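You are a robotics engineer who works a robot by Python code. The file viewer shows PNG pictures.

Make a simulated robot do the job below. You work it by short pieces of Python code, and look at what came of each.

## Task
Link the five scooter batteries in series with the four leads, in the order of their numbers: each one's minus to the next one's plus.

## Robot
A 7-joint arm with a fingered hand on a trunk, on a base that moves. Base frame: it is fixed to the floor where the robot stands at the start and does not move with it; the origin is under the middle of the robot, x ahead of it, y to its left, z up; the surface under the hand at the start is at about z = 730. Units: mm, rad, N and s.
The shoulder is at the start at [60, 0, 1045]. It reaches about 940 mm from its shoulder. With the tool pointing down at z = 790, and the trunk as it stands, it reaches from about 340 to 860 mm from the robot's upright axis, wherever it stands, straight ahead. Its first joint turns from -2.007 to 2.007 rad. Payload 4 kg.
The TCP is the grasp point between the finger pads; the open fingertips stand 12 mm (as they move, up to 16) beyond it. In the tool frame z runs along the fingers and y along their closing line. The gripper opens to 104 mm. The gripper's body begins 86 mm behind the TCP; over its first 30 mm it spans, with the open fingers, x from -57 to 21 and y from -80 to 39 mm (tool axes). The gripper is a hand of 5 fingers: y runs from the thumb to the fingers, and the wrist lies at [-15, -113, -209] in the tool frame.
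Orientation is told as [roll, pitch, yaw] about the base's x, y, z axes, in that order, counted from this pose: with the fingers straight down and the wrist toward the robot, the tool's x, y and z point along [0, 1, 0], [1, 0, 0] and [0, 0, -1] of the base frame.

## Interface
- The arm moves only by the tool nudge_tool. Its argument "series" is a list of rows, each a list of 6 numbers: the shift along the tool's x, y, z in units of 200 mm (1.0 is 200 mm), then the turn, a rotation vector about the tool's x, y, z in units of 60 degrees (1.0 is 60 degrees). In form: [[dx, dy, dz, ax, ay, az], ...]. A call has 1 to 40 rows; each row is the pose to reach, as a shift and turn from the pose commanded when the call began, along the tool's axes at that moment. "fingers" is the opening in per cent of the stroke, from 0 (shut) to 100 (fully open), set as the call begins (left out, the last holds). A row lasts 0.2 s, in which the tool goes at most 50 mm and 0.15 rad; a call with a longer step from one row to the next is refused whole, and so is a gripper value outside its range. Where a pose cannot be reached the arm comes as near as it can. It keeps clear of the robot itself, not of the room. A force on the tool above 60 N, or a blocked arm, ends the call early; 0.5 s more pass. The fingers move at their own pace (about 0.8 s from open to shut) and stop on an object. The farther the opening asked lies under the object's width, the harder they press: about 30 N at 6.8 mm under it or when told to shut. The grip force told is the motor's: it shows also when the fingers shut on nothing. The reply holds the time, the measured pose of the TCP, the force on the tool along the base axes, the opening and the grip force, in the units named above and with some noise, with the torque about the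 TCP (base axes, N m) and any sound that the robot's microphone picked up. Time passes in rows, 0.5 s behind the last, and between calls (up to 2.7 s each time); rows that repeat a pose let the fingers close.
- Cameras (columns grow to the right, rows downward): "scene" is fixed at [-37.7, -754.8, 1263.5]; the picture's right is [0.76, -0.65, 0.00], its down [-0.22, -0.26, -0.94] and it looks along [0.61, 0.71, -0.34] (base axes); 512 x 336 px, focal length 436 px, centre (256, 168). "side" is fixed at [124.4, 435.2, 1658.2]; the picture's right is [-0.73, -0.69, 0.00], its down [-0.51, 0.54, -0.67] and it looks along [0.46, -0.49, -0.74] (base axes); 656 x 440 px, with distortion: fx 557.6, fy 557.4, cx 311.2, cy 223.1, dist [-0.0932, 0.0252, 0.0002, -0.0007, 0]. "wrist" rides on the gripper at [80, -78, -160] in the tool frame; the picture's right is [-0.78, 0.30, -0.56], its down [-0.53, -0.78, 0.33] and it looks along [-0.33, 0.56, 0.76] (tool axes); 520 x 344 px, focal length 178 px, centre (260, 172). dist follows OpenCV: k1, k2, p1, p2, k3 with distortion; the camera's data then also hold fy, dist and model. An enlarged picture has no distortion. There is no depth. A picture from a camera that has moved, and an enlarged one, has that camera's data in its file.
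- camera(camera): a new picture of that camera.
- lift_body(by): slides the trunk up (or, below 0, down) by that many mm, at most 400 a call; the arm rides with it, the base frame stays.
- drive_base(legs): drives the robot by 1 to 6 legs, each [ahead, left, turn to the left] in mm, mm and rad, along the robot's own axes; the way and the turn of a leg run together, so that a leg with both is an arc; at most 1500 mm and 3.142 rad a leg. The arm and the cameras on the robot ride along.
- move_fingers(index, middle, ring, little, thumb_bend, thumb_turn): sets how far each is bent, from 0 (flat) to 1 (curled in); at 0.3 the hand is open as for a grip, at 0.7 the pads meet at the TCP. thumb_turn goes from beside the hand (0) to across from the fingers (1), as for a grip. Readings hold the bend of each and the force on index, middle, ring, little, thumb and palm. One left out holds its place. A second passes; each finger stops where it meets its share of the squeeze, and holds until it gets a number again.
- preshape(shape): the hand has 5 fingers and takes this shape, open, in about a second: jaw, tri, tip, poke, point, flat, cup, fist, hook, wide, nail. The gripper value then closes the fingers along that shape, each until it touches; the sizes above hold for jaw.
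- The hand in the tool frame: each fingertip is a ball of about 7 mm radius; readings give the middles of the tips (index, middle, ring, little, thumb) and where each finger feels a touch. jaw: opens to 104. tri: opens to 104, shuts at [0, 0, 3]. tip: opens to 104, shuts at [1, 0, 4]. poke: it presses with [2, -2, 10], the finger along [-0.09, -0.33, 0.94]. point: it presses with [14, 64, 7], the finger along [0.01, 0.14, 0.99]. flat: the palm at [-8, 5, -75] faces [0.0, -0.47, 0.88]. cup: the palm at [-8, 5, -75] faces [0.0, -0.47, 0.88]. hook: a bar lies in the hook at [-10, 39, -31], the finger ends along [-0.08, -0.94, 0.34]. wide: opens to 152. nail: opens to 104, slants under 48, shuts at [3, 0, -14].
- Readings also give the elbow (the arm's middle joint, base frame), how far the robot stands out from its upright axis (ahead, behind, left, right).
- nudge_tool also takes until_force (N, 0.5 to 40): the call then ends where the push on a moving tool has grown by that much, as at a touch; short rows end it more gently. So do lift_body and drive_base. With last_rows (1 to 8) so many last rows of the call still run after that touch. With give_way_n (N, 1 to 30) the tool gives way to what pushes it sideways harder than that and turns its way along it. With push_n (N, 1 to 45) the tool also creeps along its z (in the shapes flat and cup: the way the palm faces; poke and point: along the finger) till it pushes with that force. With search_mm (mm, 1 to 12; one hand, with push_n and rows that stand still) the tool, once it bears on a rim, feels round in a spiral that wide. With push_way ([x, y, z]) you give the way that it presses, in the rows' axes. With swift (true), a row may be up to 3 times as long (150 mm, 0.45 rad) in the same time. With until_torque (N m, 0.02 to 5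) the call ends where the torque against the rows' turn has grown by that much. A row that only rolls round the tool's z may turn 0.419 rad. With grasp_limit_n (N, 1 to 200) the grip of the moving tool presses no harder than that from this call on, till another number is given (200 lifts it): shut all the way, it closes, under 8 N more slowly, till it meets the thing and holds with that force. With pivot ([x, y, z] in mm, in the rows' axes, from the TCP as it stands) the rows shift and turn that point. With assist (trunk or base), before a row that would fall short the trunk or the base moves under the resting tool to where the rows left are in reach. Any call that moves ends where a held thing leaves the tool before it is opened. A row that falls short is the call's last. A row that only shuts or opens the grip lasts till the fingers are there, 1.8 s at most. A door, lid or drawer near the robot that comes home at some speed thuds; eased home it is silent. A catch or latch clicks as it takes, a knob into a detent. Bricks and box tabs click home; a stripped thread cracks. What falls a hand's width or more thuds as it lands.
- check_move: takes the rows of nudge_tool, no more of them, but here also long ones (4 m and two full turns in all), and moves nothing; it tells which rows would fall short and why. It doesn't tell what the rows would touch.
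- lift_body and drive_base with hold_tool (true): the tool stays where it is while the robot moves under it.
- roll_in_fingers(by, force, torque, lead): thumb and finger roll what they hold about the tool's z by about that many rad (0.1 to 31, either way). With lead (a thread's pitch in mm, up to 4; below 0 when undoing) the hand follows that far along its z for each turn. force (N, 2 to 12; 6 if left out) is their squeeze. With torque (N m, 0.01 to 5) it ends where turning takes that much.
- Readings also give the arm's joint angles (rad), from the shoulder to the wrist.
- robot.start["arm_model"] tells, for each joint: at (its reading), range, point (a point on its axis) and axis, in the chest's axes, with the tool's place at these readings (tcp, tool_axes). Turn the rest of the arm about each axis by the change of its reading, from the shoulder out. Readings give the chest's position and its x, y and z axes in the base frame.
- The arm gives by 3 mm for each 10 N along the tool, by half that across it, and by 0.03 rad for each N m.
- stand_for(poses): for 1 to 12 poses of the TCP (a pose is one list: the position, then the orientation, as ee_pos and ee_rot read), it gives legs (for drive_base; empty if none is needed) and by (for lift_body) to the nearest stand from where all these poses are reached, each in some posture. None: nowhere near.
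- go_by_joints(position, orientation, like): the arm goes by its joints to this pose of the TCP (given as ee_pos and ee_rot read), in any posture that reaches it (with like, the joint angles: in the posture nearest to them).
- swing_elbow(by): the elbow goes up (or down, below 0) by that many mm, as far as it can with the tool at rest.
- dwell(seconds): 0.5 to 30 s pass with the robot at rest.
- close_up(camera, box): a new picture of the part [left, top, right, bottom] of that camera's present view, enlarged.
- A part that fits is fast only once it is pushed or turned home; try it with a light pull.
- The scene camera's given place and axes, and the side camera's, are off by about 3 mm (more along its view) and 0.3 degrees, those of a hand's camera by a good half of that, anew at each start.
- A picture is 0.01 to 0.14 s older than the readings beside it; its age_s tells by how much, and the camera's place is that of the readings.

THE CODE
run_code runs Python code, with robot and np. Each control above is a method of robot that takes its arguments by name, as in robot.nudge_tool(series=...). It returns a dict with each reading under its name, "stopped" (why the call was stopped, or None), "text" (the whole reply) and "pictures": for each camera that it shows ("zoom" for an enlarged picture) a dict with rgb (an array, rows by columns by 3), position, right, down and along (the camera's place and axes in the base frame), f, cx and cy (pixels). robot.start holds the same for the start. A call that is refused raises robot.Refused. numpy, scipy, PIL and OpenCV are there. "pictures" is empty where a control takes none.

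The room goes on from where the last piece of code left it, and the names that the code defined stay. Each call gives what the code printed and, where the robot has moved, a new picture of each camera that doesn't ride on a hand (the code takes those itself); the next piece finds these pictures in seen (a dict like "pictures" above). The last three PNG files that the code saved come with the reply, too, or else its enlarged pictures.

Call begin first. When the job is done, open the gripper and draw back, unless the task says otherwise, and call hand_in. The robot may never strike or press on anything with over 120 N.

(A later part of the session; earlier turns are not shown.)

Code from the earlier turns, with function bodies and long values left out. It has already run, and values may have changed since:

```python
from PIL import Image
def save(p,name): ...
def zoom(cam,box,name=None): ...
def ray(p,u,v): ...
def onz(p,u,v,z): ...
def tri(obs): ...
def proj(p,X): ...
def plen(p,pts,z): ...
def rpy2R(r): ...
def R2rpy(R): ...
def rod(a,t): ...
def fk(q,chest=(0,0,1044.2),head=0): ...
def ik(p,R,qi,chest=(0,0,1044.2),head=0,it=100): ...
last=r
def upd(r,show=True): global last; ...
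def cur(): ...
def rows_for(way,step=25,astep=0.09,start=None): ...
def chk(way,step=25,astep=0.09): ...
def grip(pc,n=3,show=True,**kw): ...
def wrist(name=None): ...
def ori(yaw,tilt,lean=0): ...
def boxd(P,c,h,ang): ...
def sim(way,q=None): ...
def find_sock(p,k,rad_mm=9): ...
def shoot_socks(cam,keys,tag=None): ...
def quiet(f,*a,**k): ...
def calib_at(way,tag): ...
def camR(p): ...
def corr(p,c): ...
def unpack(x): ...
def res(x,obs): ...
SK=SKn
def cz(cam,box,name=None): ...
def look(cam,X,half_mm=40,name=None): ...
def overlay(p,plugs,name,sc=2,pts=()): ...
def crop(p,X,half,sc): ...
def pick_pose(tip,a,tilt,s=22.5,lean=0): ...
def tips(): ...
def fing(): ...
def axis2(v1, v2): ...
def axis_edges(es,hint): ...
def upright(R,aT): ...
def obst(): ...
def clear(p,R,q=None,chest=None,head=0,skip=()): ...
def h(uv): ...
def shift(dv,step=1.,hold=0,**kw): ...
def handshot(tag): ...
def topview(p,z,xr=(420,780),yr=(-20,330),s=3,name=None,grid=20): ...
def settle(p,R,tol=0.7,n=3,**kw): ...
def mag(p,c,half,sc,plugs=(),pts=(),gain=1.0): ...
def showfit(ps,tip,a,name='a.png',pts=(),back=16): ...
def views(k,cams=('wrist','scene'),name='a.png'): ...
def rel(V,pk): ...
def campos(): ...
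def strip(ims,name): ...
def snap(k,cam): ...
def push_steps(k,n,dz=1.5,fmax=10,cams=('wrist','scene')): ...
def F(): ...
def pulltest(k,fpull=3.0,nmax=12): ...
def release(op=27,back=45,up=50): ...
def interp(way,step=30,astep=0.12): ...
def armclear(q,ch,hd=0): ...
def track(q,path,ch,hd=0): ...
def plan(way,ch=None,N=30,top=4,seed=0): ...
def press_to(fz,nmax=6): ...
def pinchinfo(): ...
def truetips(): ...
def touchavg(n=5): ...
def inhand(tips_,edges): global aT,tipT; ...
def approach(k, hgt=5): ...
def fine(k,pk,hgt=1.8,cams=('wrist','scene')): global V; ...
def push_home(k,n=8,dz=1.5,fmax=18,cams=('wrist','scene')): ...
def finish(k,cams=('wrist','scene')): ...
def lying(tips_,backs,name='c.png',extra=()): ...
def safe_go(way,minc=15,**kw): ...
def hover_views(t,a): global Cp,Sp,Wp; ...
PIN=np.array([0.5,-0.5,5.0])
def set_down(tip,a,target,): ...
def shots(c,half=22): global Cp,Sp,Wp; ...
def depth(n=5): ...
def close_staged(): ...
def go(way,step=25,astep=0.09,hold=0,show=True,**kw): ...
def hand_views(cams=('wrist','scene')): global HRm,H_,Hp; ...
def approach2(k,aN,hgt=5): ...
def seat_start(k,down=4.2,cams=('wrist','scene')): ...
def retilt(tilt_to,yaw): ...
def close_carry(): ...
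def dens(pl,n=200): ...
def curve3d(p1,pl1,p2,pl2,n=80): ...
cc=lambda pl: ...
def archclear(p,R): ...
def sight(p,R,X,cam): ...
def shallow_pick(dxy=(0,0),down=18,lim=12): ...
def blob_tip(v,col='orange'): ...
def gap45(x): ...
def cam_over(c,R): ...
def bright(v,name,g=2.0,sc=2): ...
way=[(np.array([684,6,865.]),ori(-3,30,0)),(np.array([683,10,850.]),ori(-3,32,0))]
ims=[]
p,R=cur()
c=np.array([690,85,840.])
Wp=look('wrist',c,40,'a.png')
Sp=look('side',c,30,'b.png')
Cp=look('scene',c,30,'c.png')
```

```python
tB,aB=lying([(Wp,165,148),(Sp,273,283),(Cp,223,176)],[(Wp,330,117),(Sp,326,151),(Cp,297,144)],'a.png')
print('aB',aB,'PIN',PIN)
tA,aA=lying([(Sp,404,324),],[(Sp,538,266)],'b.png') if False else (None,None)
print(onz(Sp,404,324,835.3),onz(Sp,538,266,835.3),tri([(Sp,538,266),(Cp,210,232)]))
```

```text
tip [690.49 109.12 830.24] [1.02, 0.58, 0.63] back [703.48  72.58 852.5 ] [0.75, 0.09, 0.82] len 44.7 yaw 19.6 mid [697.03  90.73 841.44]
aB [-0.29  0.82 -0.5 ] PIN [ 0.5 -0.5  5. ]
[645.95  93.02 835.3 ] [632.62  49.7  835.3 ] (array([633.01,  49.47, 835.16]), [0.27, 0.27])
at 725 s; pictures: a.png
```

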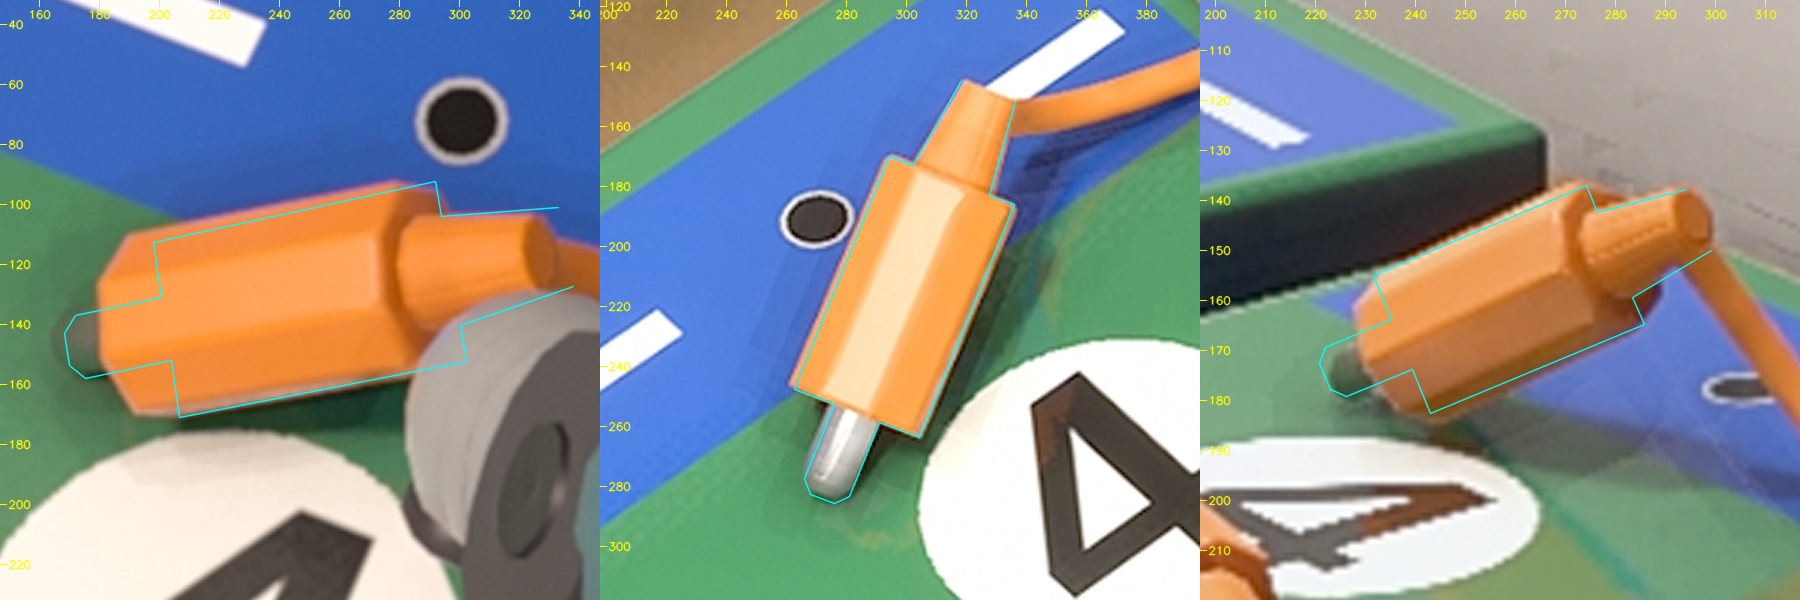

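```python
tipT0=np.array([21.5,-1,16.]);
for k in ('4+','3-'):
  print(k)
  for psi in range(-60,220,15):
    R=ori(psi,-55);p=SK[k]-[0,0,9.5]-R@tipT0
    q,e=ik(p,R,np.array(last['joint angles']),last['chest position'],it=80)
    print(psi,clear(p,R),archclear(p,R),'sight',sight(p+[0,0,12],R,SK[k]+[0,0,2],'scene'),sight(p+[0,0,12],R,SK[k]+[0,0,2],'side'),round(e,4))
print(last['joint angles'],last['chest position'])
```

```text
4+
-60 (13.4, 'bat4') {'gray': 10, 'yellow': 81} sight 15 -2 0.5322
-45 (13.4, 'bat4') {'gray': -12, 'yellow': 79} sight 17 -3 0.1578
-30 (13.4, 'bat4') {'gray': -18, 'yellow': 73} sight 16 -2 0.0001
-15 (0.9, 'plug1-') {'gray': -8, 'yellow': 54} sight 15 -4 0.0
0 (0.2, 'plug2+') {'gray': -20, 'yellow': 27} sight 13 -9 0.0
15 (-0.6, 'plug2+') {'gray': -10, 'yellow': 2} sight 12 -11 0.0
30 (5.4, 'plug2+') {'gray': -17, 'yellow': -16} sight 11 -21 0.0
45 (3.4, 'plug2+') {'gray': -11, 'yellow': -19} sight 11 -9 0.0
60 (-6.4, 'plug2+') {'gray': -12, 'yellow': -11} sight 11 -17 0.0
75 (2.3, 'plug2+') {'gray': 5, 'yellow': -9} sight 13 -14 0.0
90 (13.4, 'bat4') {'gray': 14, 'yellow': -5} sight 14 -7 0.0
105 (13.4, 'bat4') {'gray': 19, 'yellow': -3} sight 16 -10 0.0001
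120 (13.4, 'bat4') {'gray': 27, 'yellow': 3} sight 4 -6 0.0
135 (13.5, 'bat4') {'gray': 37, 'yellow': 17} sight 19 -6 0.0
150 (13.5, 'bat4') {'gray': 46, 'yellow': 36} sight 19 -4 0.0
165 (13.4, 'bat4') {'gray': 54, 'yellow': 42} sight 17 -4 0.0
180 (13.4, 'bat4') {'gray': 62, 'yellow': 49} sight 13 -1 0.0
195 (13.4, 'bat4') {'gray': 69, 'yellow': 59} sight 11 2 0.0582
210 (13.4, 'bat4') {'gray': 70, 'yellow': 69} sight 12 6 0.4838
3-
-60 (13.4, 'bat3') {'gray': -17, 'yellow': 31} sight 15 -3 0.0
-45 (13.0, 'plug2+') {'gray': -17, 'yellow': 18} sight 17 -3 0.0
-30 (-22.6, 'plug1-') {'gray': -15, 'yellow': 6} sight 16 -3 0.0
-15 (10.2, 'plug2+') {'gray': -6, 'yellow': -11} sight 15 -5 0.0
0 (8.2, 'plug2+') {'gray': 5, 'yellow': -17} sight 13 -10 0.0
15 (12.6, 'plug2+') {'gray': 12, 'yellow': -7} sight 11 -15 0.0
30 (13.4, 'bat3') {'gray': 21, 'yellow': -12} sight 10 -14 0.0
45 (5.6, 'plug3+') {'gray': 38, 'yellow': -13} sight 10 -15 0.0
60 (2.9, 'plug3+') {'gray': 52, 'yellow': -11} sight 11 -8 0.0
75 (6.5, 'plug3+') {'gray': 58, 'yellow': -3} sight 12 -10 0.0
90 (5.6, 'plug3+') {'gray': 66, 'yellow': -7} sight 14 -5 0.0
105 (3.2, 'plug3+') {'gray': 76, 'yellow': -10} sight 15 -7 0.0
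120 (6.7, 'plug3+') {'gray': 85, 'yellow': -6} sight 1 -7 0.0
135 (13.4, 'bat3') {'gray': 92, 'yellow': 2} sight 18 -4 0.0
150 (13.4, 'bat3') {'gray': 95, 'yellow': 12} sight 19 -5 0.0
165 (13.4, 'bat3') {'gray': 98, 'yellow': 23} sight 16 -3 0.0
180 (13.4, 'bat3') {'gray': 99, 'yellow': 32} sight 12 0 0.0
195 (13.4, 'bat3') {'gray': 96, 'yellow': 37} sight 10 4 0.0
210 (13.4, 'bat3') {'gray': 93, 'yellow': 39} sight 10 7 0.0668
[0.208, 0.775, 0.569, 1.595, -0.18, 0.113, 0.417] [46.0, -147.6, 1043.4]
at 725 s; pictures: none, as the robot has not moved
```

```python
GP=np.array([2.5,-0.5,3.0])
cB=tB-aB*22.5
Rg=ori(19.6,5);pg=cB-Rg@GP
print('aT',Rg.T@aB,'pg',pg,clear(pg,Rg),archclear(pg,Rg))
grip(24,n=2,grasp_limit_n=200)
safe_go([(pg+[0,0,45],Rg),(pg+[0,0,20],Rg)],step=5,astep=0.06,hold=3,until_force=3)
hover_views(tB,aB);print(last['joint angles'])
```

```text
aT [0.82 0.   0.57] pg [698.42  88.31 844.22] (21.1, 'bat4') {'gray': 84, 'yellow': 109}
t 725.5 pos [699.1, 62.4, 905.4] rot [0.527, -0.002, 0.001] F [0.4, -0.6, 0.5] gap 24.2 gf 0.1 stop None
sim: clear (41.1, 'bat4') err 0.0 q [-0.11  0.82  0.32  1.44 -0.42  0.28  0.31]
t 729.2 pos [698.9, 86.5, 865.2] rot [0.087, -0.003, 0.344] F [0.6, 1.0, 0.1] gap 24.7 gf 0.1 stop None
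tips mid - plug mid [ 0.73 -4.54 18.69] in tool y -0.7904448942767204 along -13.230032402886211
[-0.089, 0.819, 0.354, 1.45, -0.485, 0.278, 0.361]
at 729 s; pictures: scene, side, a.png
```

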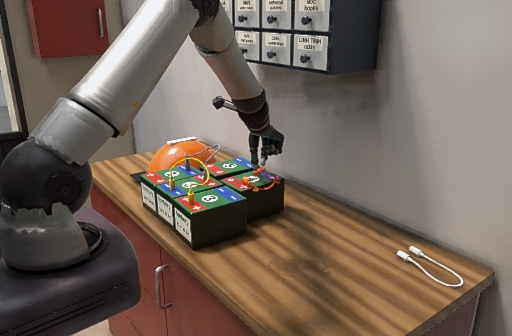

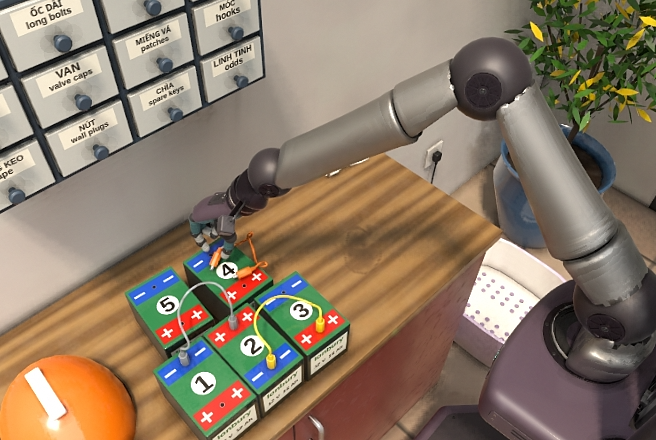

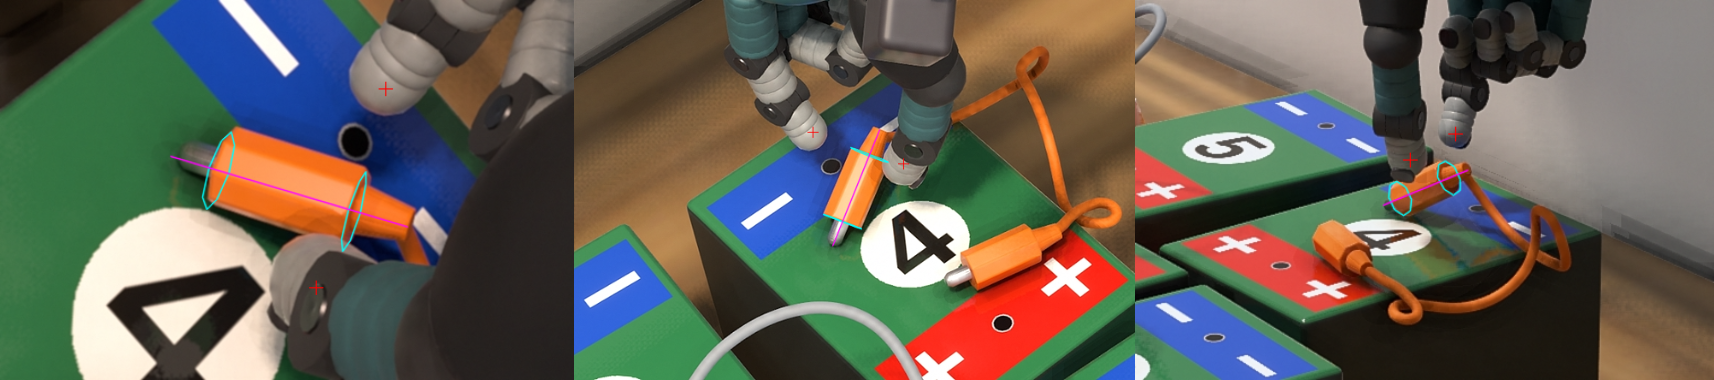

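```python
shift([0.3,0.2,-20],step=2,hold=3,until_force=2.5)
hover_views(tB,aB);pinchinfo()
```

```text
t 732.2 pos [699.0, 85.6, 844.2] rot [0.087, -0.003, 0.344] F [-0.3, 0.6, 0.0] gap 24.7 gf 0.0 stop None
tips mid - plug mid [ 0.83 -5.44 -2.31] in tool y -1.062832429228242 along -3.540560279700757
gap 24.7 gf 0.0 ff [0.0, 0.1, 0.0, 0.1, 0.0, 0.1] tips [-0.4, 18.5, 3.7] [-0.3, -20.9, 2.8] touch None F [-0.06, -0.17, 0.02]
at 732 s; pictures: scene, side, a.png
```

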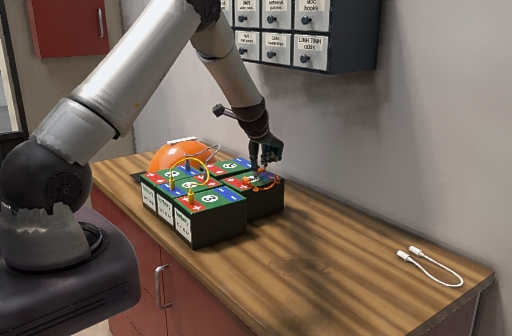

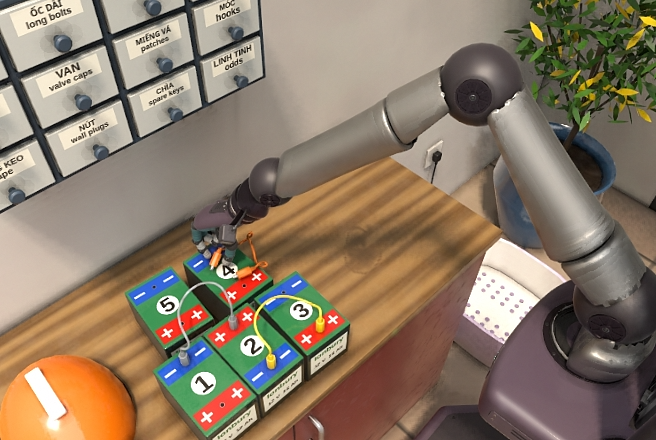

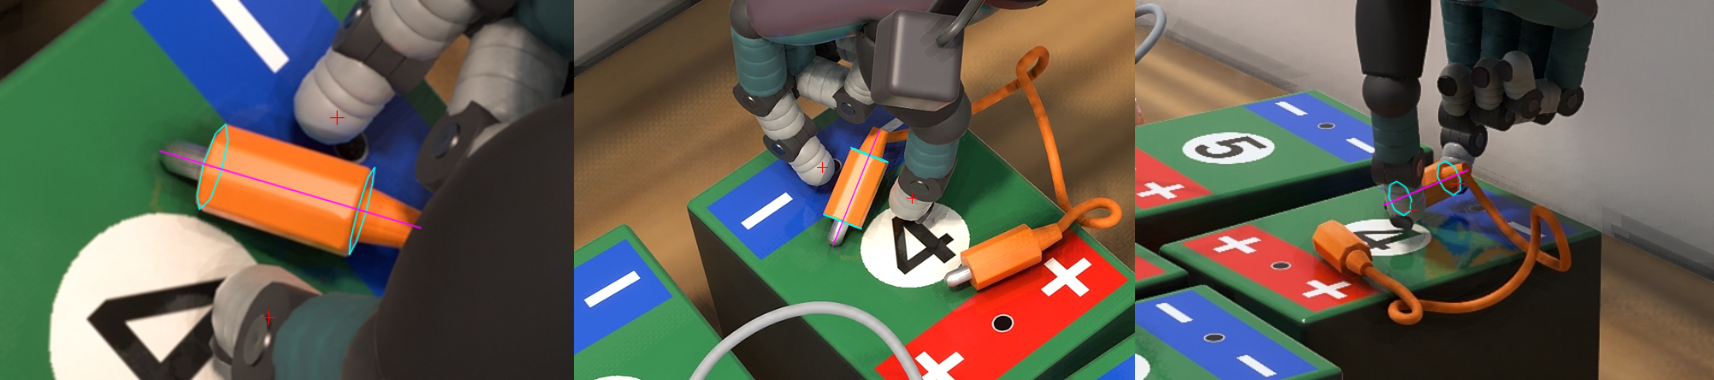

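```python
shift([-0.3,2.2,0.0],step=1,hold=3)
grip(18,n=3,show=False)
close_carry();depth(3)
hover_views(tB,aB)
```

```text
t 733.5 pos [698.8, 90.7, 845.0] rot [0.087, -0.003, 0.344] F [-0.2, 0.1, 1.6] gap 24.7 gf 0.0 stop None
gap 11.6 gf 14.0 ff [12.2, 0.0, 0.0, 0.0, 12.4, 0.0] tips [1.3, 11.5, 4.0] [0.9, -12.0, 1.3] touch [[0.0, 8.3, 3.7], None, None, None, [0.0, -6.4, 2.5]] F [-0.19, -0.29, 0.93]
touch [[-0.3, 7.7, 4.3], [0.1, -7.0, 3.2]] u 3.1 gap 11.6 gf 13.5 F [-0.14, -0.22, 0.86]
tips mid - plug mid [ 1.05  1.29 -0.48] in tool y 1.4221807449025305 along 0.9854973836072637
at 741 s; pictures: scene, side, a.png
```

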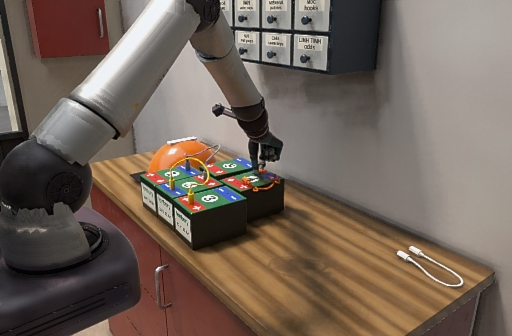

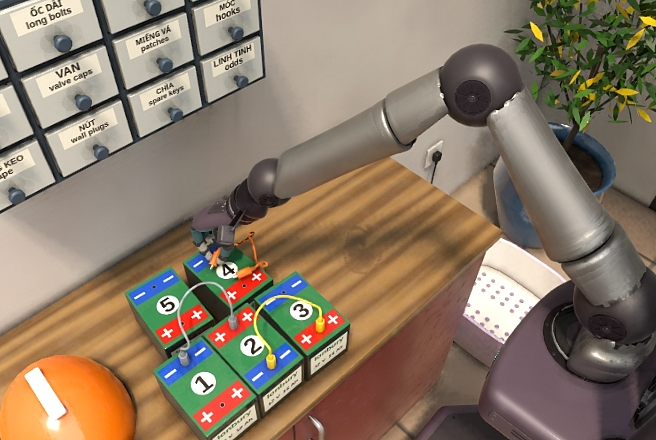

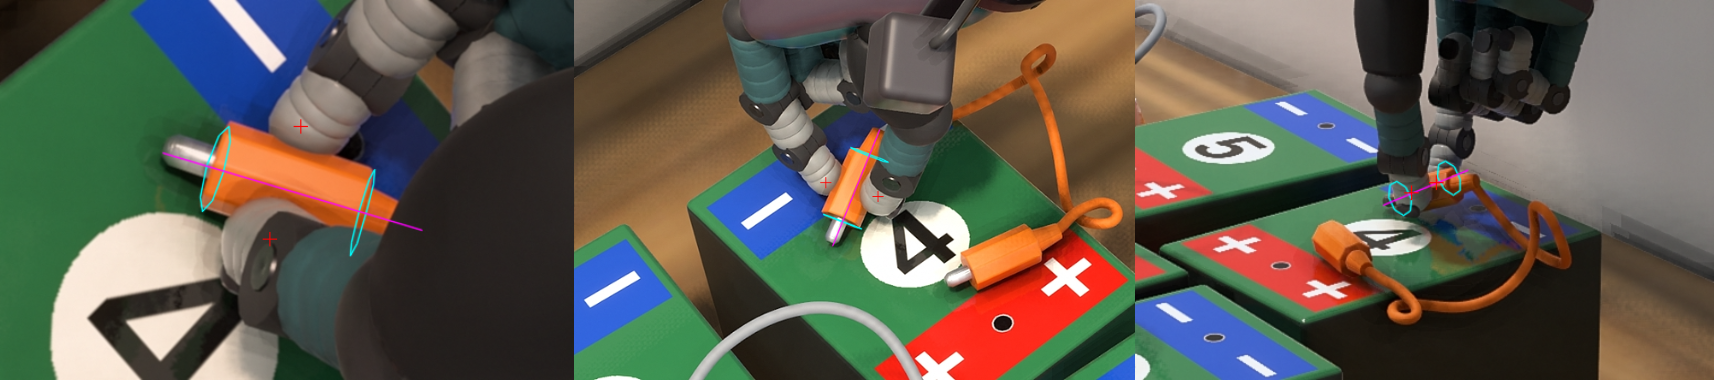

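```python
shift([0,0,8],step=2,hold=2);pinchinfo()
p,R=cur();c=p+R@GP
Wp=look('wrist',c,25);Sp=look('side',c,25);Cp=look('scene',c,25)
showfit([Wp,Sp,Cp],tB+[0,0,8],aB,'a.png',back=22)
```

```text
t 742.4 pos [698.6, 89.8, 852.4] rot [0.087, -0.003, 0.344] F [-0.6, -0.1, 0.1] gap 11.6 gf 13.4 stop None
gap 11.6 gf 13.4 ff [12.1, 0.0, 0.0, 0.1, 12.2, 0.0] tips [1.3, 11.5, 4.0] [0.9, -12.0, 1.3] touch [[0.3, 8.0, 4.1], None, None, None, [-0.2, -5.8, 3.2]] F [-0.65, -0.14, -0.08]
at 742 s; pictures: scene, side, a.png
```

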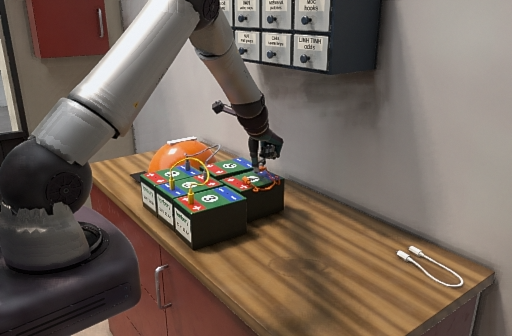

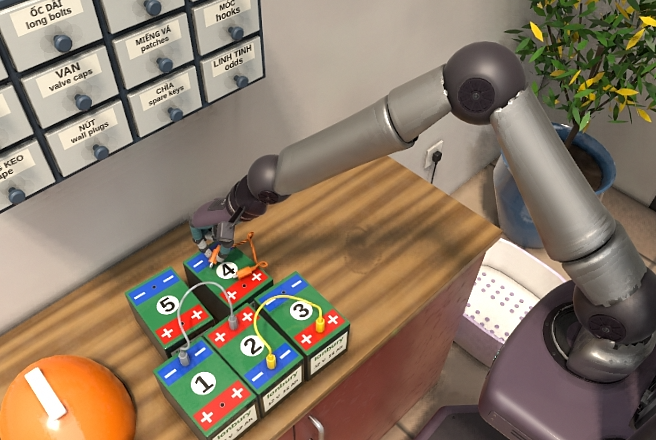

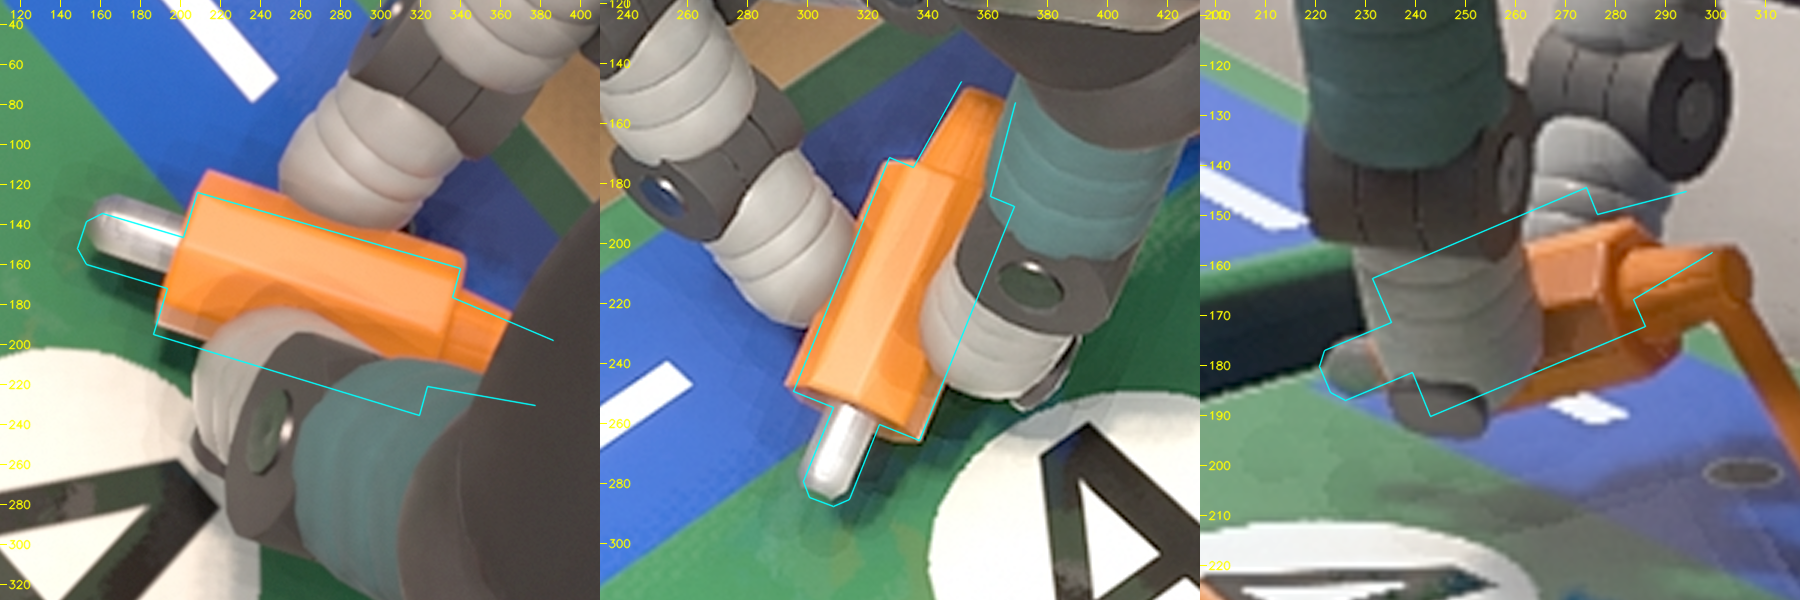

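```python
t1,a1=lying([(Wp,152,141),(Sp,305,285),(Cp,221.5,181)],[(Sp,361,151),(Cp,302,163)],'a.png')
p,R=cur();tT=R.T@(t1-p);aT1=R.T@a1;print('tipT',tT,'aT',aT1,'pitch',np.degrees(np.arcsin(-a1[2])),'mid',tT-aT1*22.5)
```

```text
tip [690.49 109.33 839.18] [0.43, 0.39, 0.06] back [706.09  70.15 855.67] [0.73, 0.73] len 45.3 yaw 21.7 mid [698.24  89.86 847.37]
tipT [19.89 -1.09 15.01] aT [ 0.9  -0.03  0.44] pitch 21.36440007233864 mid [-0.26 -0.33  5.02]
at 742 s; pictures: a.png
```

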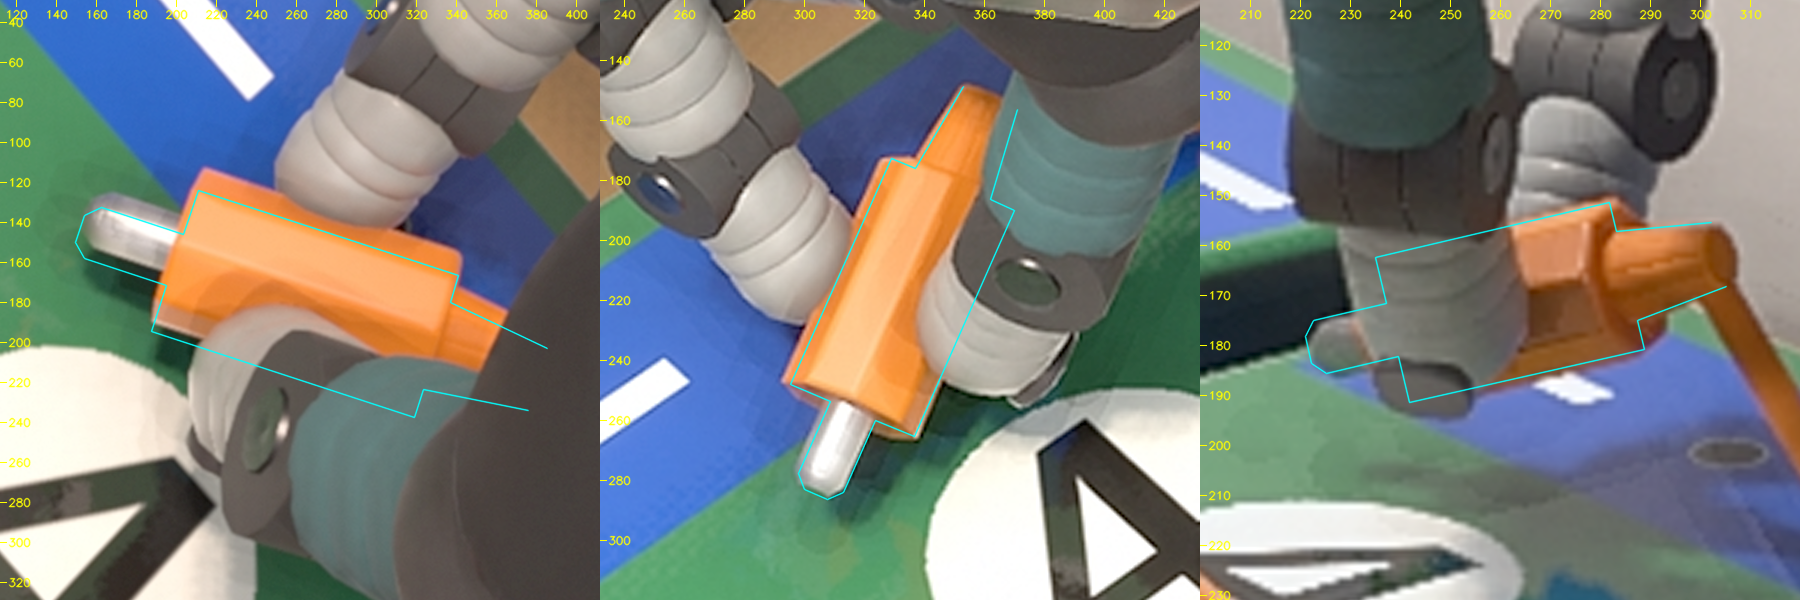

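```python
midT=tT-aT1*22.5
R1=ori(8,15);R2=ori(-7,26.4)
way=[(np.array([712,118,850.])-R1@midT,R1),(np.array([728,145,845.])-R2@midT,R2)]
safe_go(way,minc=3,step=3,astep=0.03,hold=2,until_force=3);pinchinfo()
p,R=cur();c=p+R@midT
Wp=look('wrist',c,25);Sp=look('side',c,25);Cp=look('scene',c,25)
showfit([Wp,Sp,Cp],p+R@tT,R@aT1,'a.png',back=22)
look('side',[680,90,835],60,'b.png');look('scene',[680,90,835],40,'c.png');
```

```text
sim: clear (26.2, 'bat4') err 0.0001 q [-0.33  0.9   0.07  1.4  -0.23  0.08  0.86]
t 747.4 pos [728.7, 142.5, 850.2] rot [0.462, 0.0, -0.122] F [-0.1, -0.3, 0.2] gap 11.6 gf 14.0 stop None
gap 11.6 gf 14.0 ff [12.1, 0.1, 0.0, 0.0, 12.1, 0.0] tips [1.3, 11.5, 4.0] [0.9, -12.0, 1.3] touch [[0.1, 8.0, 4.3], None, None, None, [0.0, -6.0, 3.0]] F [0.55, -0.03, 0.19]
at 747 s; pictures: scene, side, a.png, b.png, c.png
```

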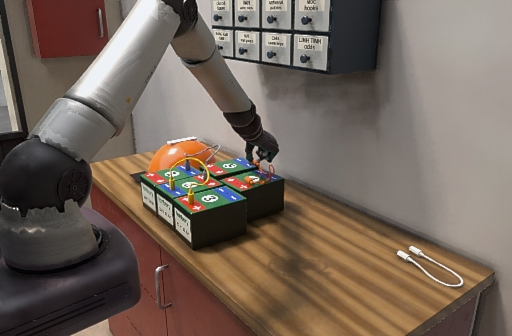

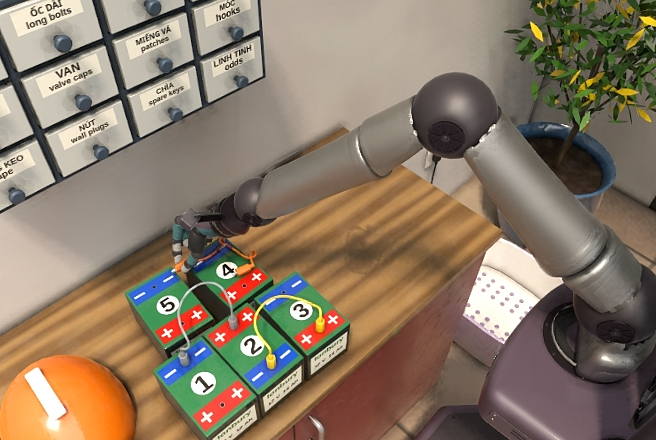

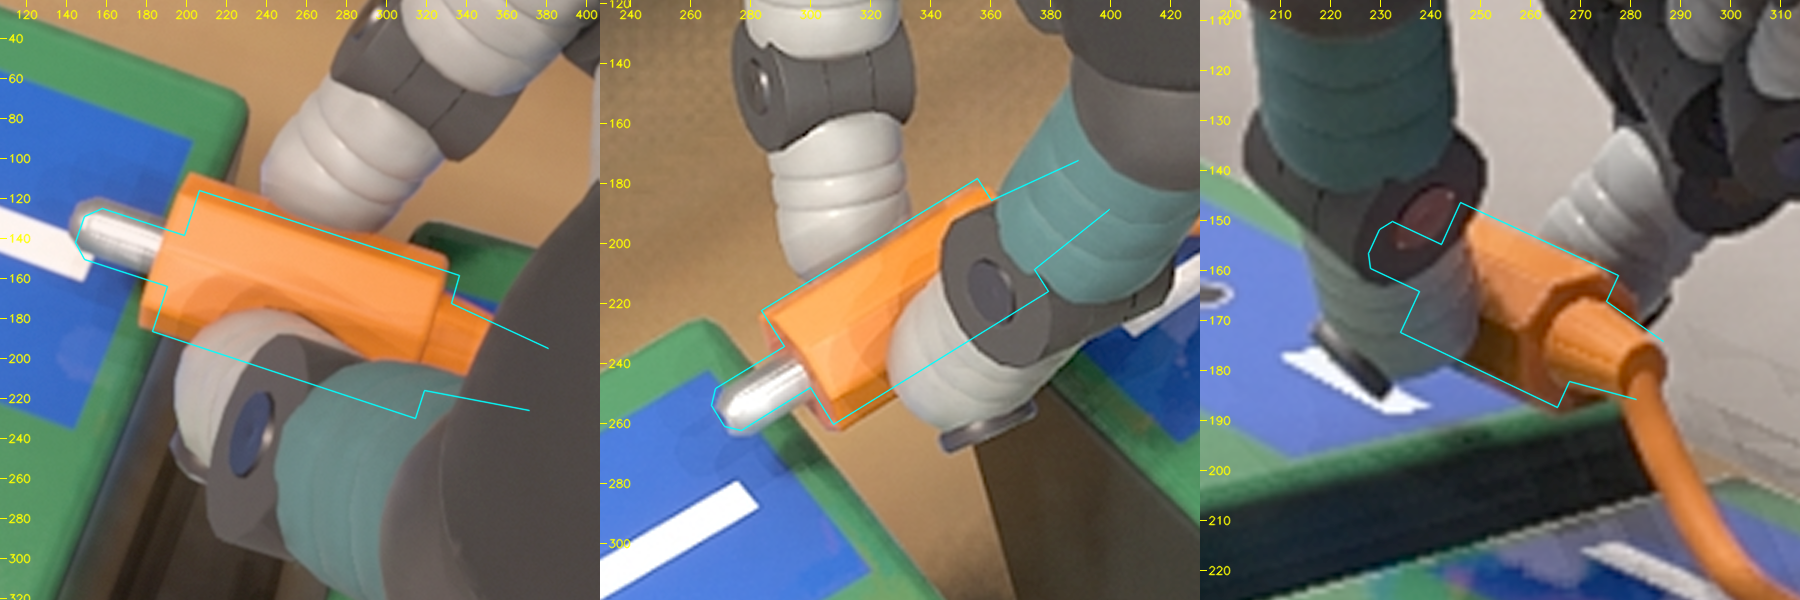

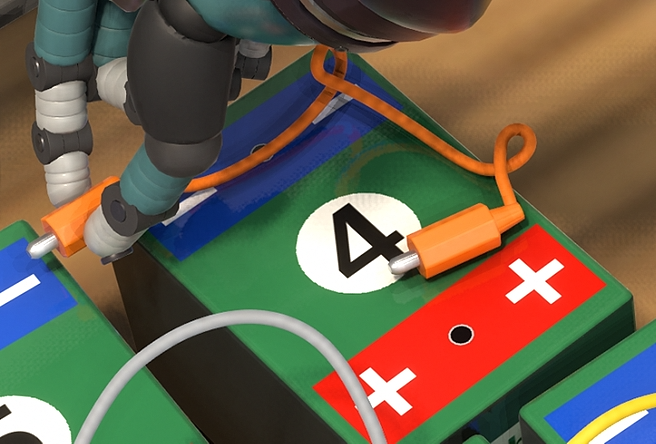

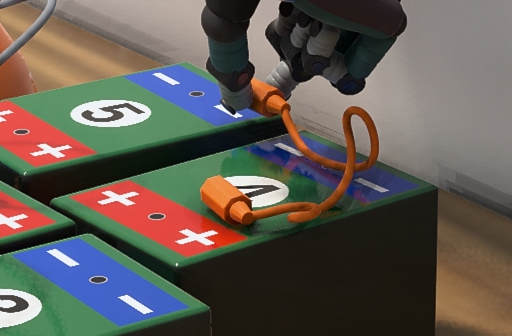

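```python
shift([0,0,-7],step=2,hold=1,until_force=2,show=False)
shift([0,0,-6],step=1,until_force=1.5);pinchinfo()
p,R=cur();c=p+R@midT;print('mid',c)
Wp=look('wrist',c,25);Sp=look('side',c,25);Cp=look('scene',c,25)
showfit([Wp,Sp,Cp],p+R@tT,R@aT1,'a.png',back=22)
```

```text
t 750.4 pos [728.0, 142.9, 841.1] rot [0.462, 0.0, -0.122] F [0.0, -0.2, 1.3] gap 11.6 gf 13.5 stop stopped in row 5: the force on the tool changed by as much as was asked; the commanded pose now lies on the row's line, as far along as the tool got
gap 11.6 gf 13.5 ff [12.2, 0.0, 0.0, 0.0, 12.7, 0.0] tips [1.3, 11.5, 4.0] [0.9, -12.0, 1.3] touch [[0.7, 8.4, 4.0], None, None, None, [0.3, -7.4, 3.0]] F None
mid [727.92 144.93 836.49]
at 750 s; pictures: scene, side, a.png
```

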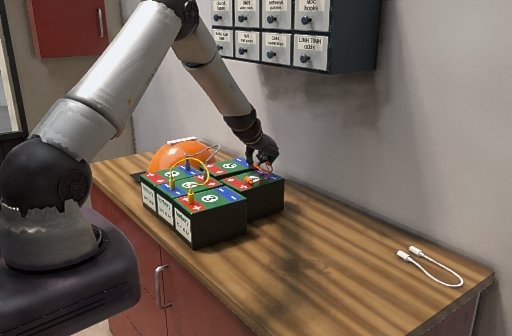

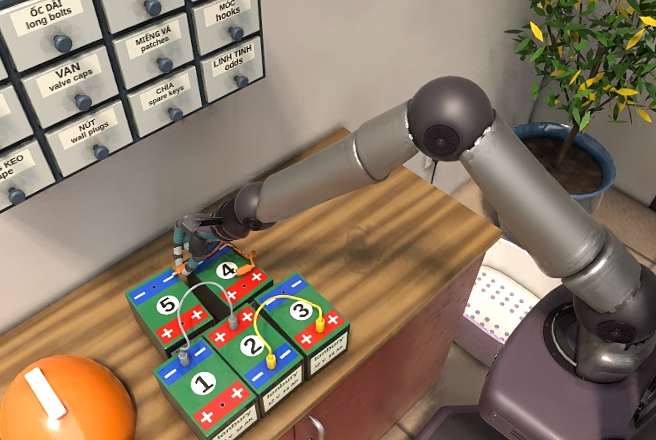

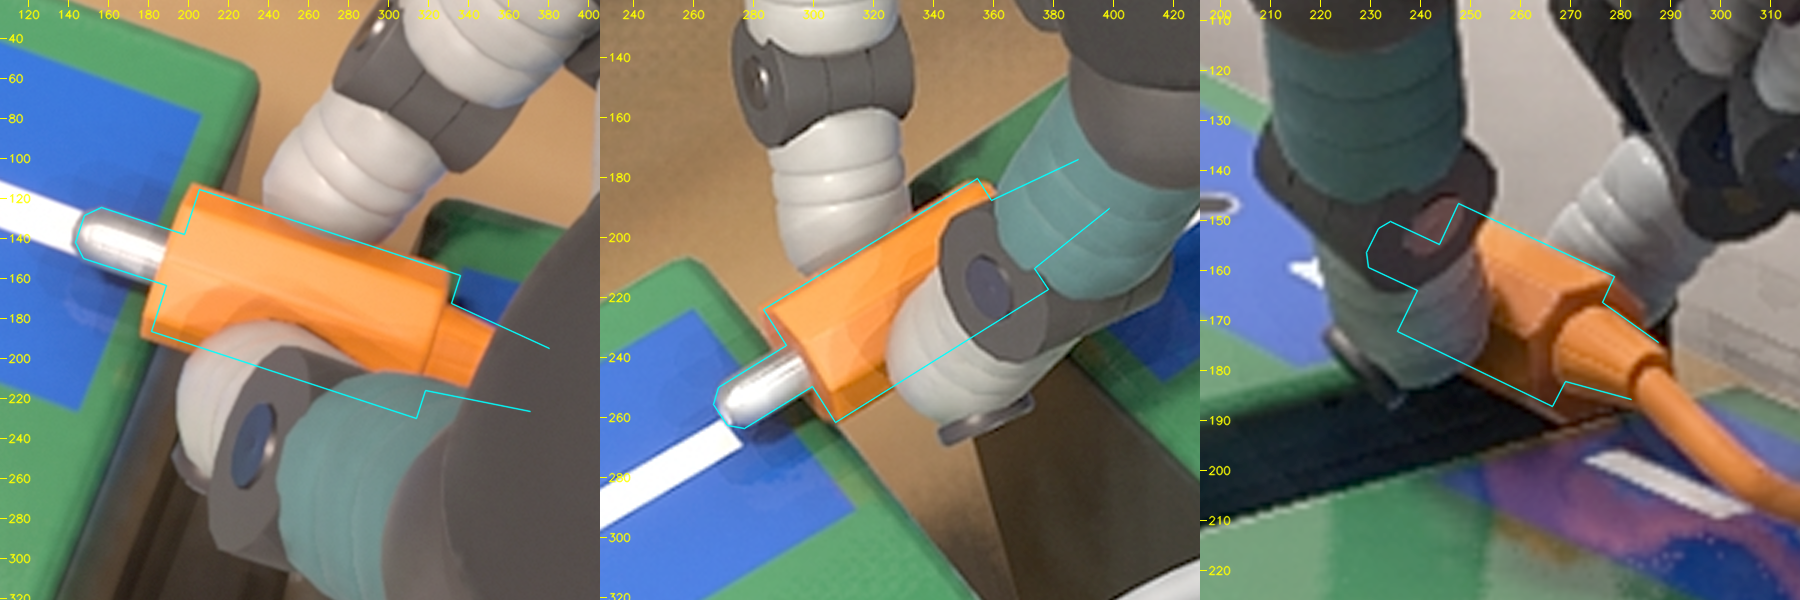

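```python
tS,aS=p+R@tT,R@aT1
grip(19,n=4,grasp_limit_n=200)
Wp=look('wrist',c,25);Sp=look('side',c,25);Cp=look('scene',c,25)
showfit([Wp,Sp,Cp],tS,aS,'a.png',back=22)
```

```text
t 752.2 pos [727.8, 142.8, 840.1] rot [0.462, 0.0, -0.122] F [-0.5, 0.3, -0.1] gap 20.6 gf 0.0 stop None
at 752 s; pictures: scene, side, a.png
```

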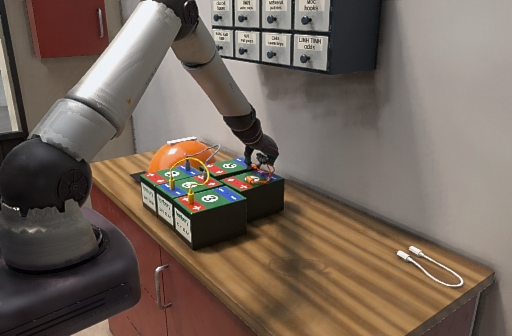

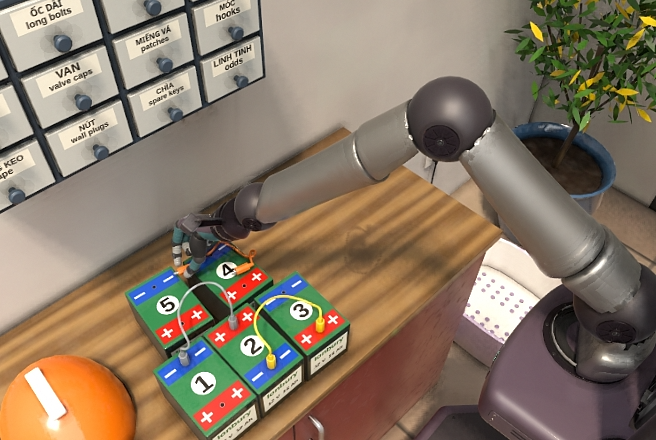

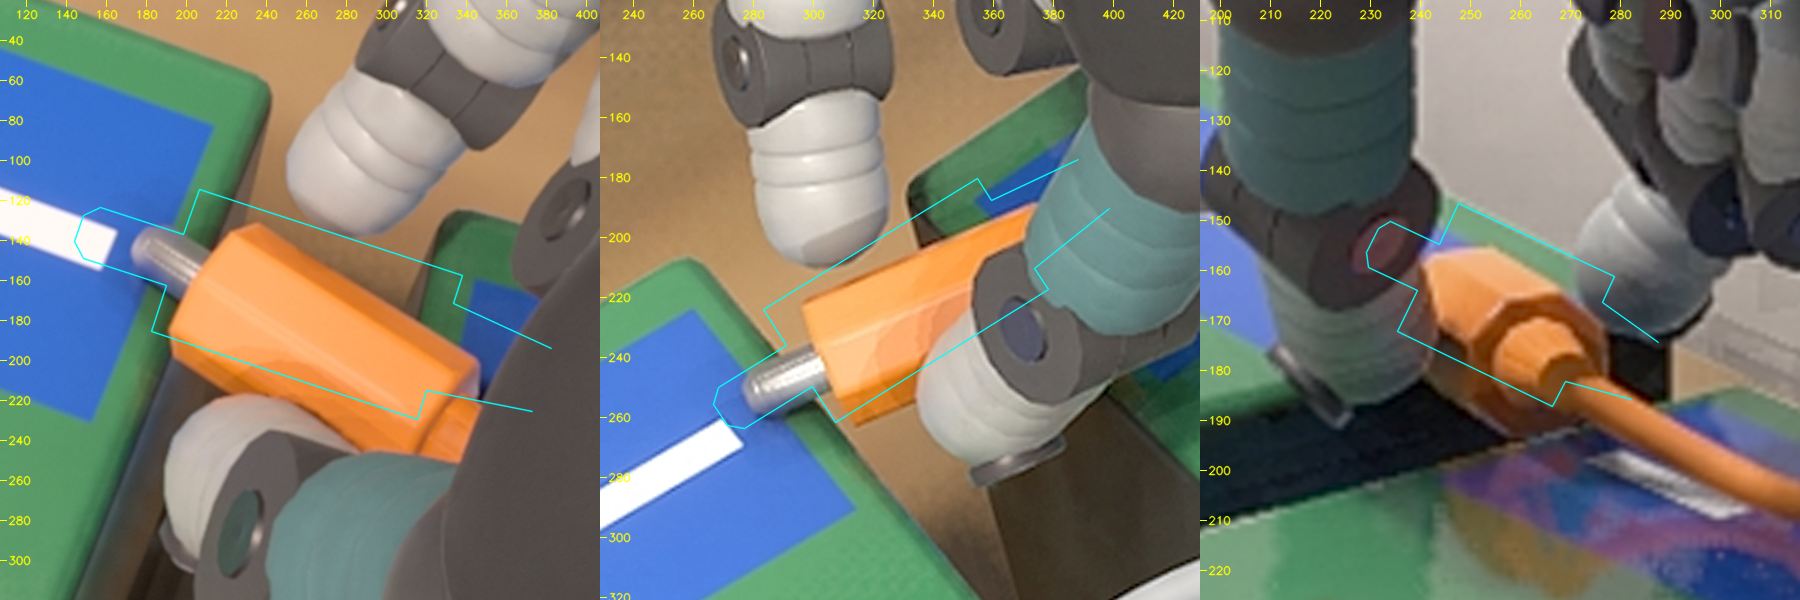

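```python
t2,e=tri([(Wp,172,141),(Sp,277,254)]);print(t2,e)
o,d=ray(Cp,269,178)
ss=np.linspace(1100,1350,2501);Q=o+ss[:,None]*d;L=np.linalg.norm(Q-t2,axis=1);i=np.where(np.abs(L-45.5)<0.06)[0];print(Q[i])
b2=Q[i[0]];a2=(t2-b2)/np.linalg.norm(t2-b2);print(a2,'mid',t2-a2*22.5,'yaw',np.degrees(np.arctan2(a2[1],a2[0]))-90,'pitch',np.degrees(np.arcsin(-a2[2])))
Wp=look('wrist',c,25);Sp=look('side',c,25);Cp=look('scene',c,25)
showfit([Wp,Sp,Cp],t2,a2,'a.png',back=22);print(truetips())
```

```text
[731.86 162.9  832.87] [0.58, 0.58]
[[715.17 121.18 840.3 ]
 [715.23 121.25 840.27]
 [767.18 181.66 811.23]
 [767.24 181.73 811.2 ]]
[ 0.37  0.92 -0.16] mid [723.62 142.29 836.54] yaw -21.813609642701692 pitch 9.399430396476806
[array([743.28, 142.47, 835.18]), array([711.85, 147.5 , 835.98])]
at 752 s; pictures: a.png
```

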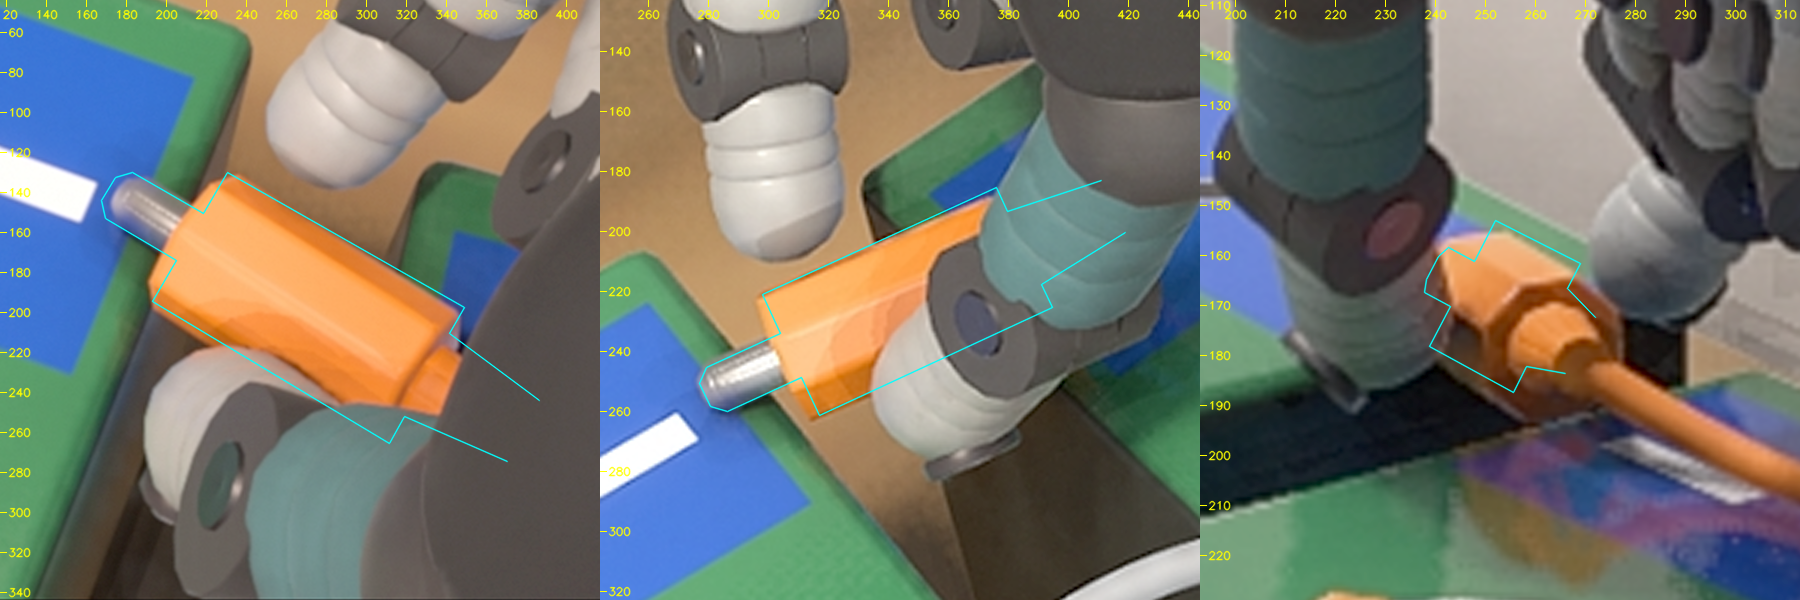

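```python
p,R=cur();R2=ori(-10,26.4)
go([(p+[-1.0,-1.2,-3.9],R2)],step=1,astep=0.02,hold=2,until_force=2.5);pinchinfo()
grip(16,n=3,show=False)
close_carry();depth(3)
Wp=look('wrist',c,25);Sp=look('side',c,25);Cp=look('scene',c,25)
showfit([Wp,Sp,Cp],t2,a2,'a.png',back=22)
```

```text
t 753.9 pos [727.1, 140.5, 836.7] rot [0.456, 0.002, -0.175] F [0.4, -0.7, 0.1] gap 20.6 gf 0.0 stop None
gap 20.6 gf 0.0 ff [0.0, 0.0, 0.0, 0.1, 0.0, 0.0] tips [-0.8, 16.2, 3.3] [0.6, -17.2, 3.1] touch None F [0.33, -0.25, 0.18]
gap 12.3 gf 14.3 ff [11.6, 0.0, 0.1, 0.0, 11.7, 0.1] tips [0.5, 11.9, 4.0] [1.6, -11.8, 1.9] touch [[0.7, 7.5, 3.8], None, None, None, [1.1, -6.2, 2.2]] F [0.02, 0.02, -0.06]
touch [[0.7, 7.9, 4.2], [1.3, -6.9, 1.9]] u 1.92 gap 12.3 gf 14.1 F [-0.49, -0.11, -0.39]
at 761 s; pictures: scene, side, a.png
```

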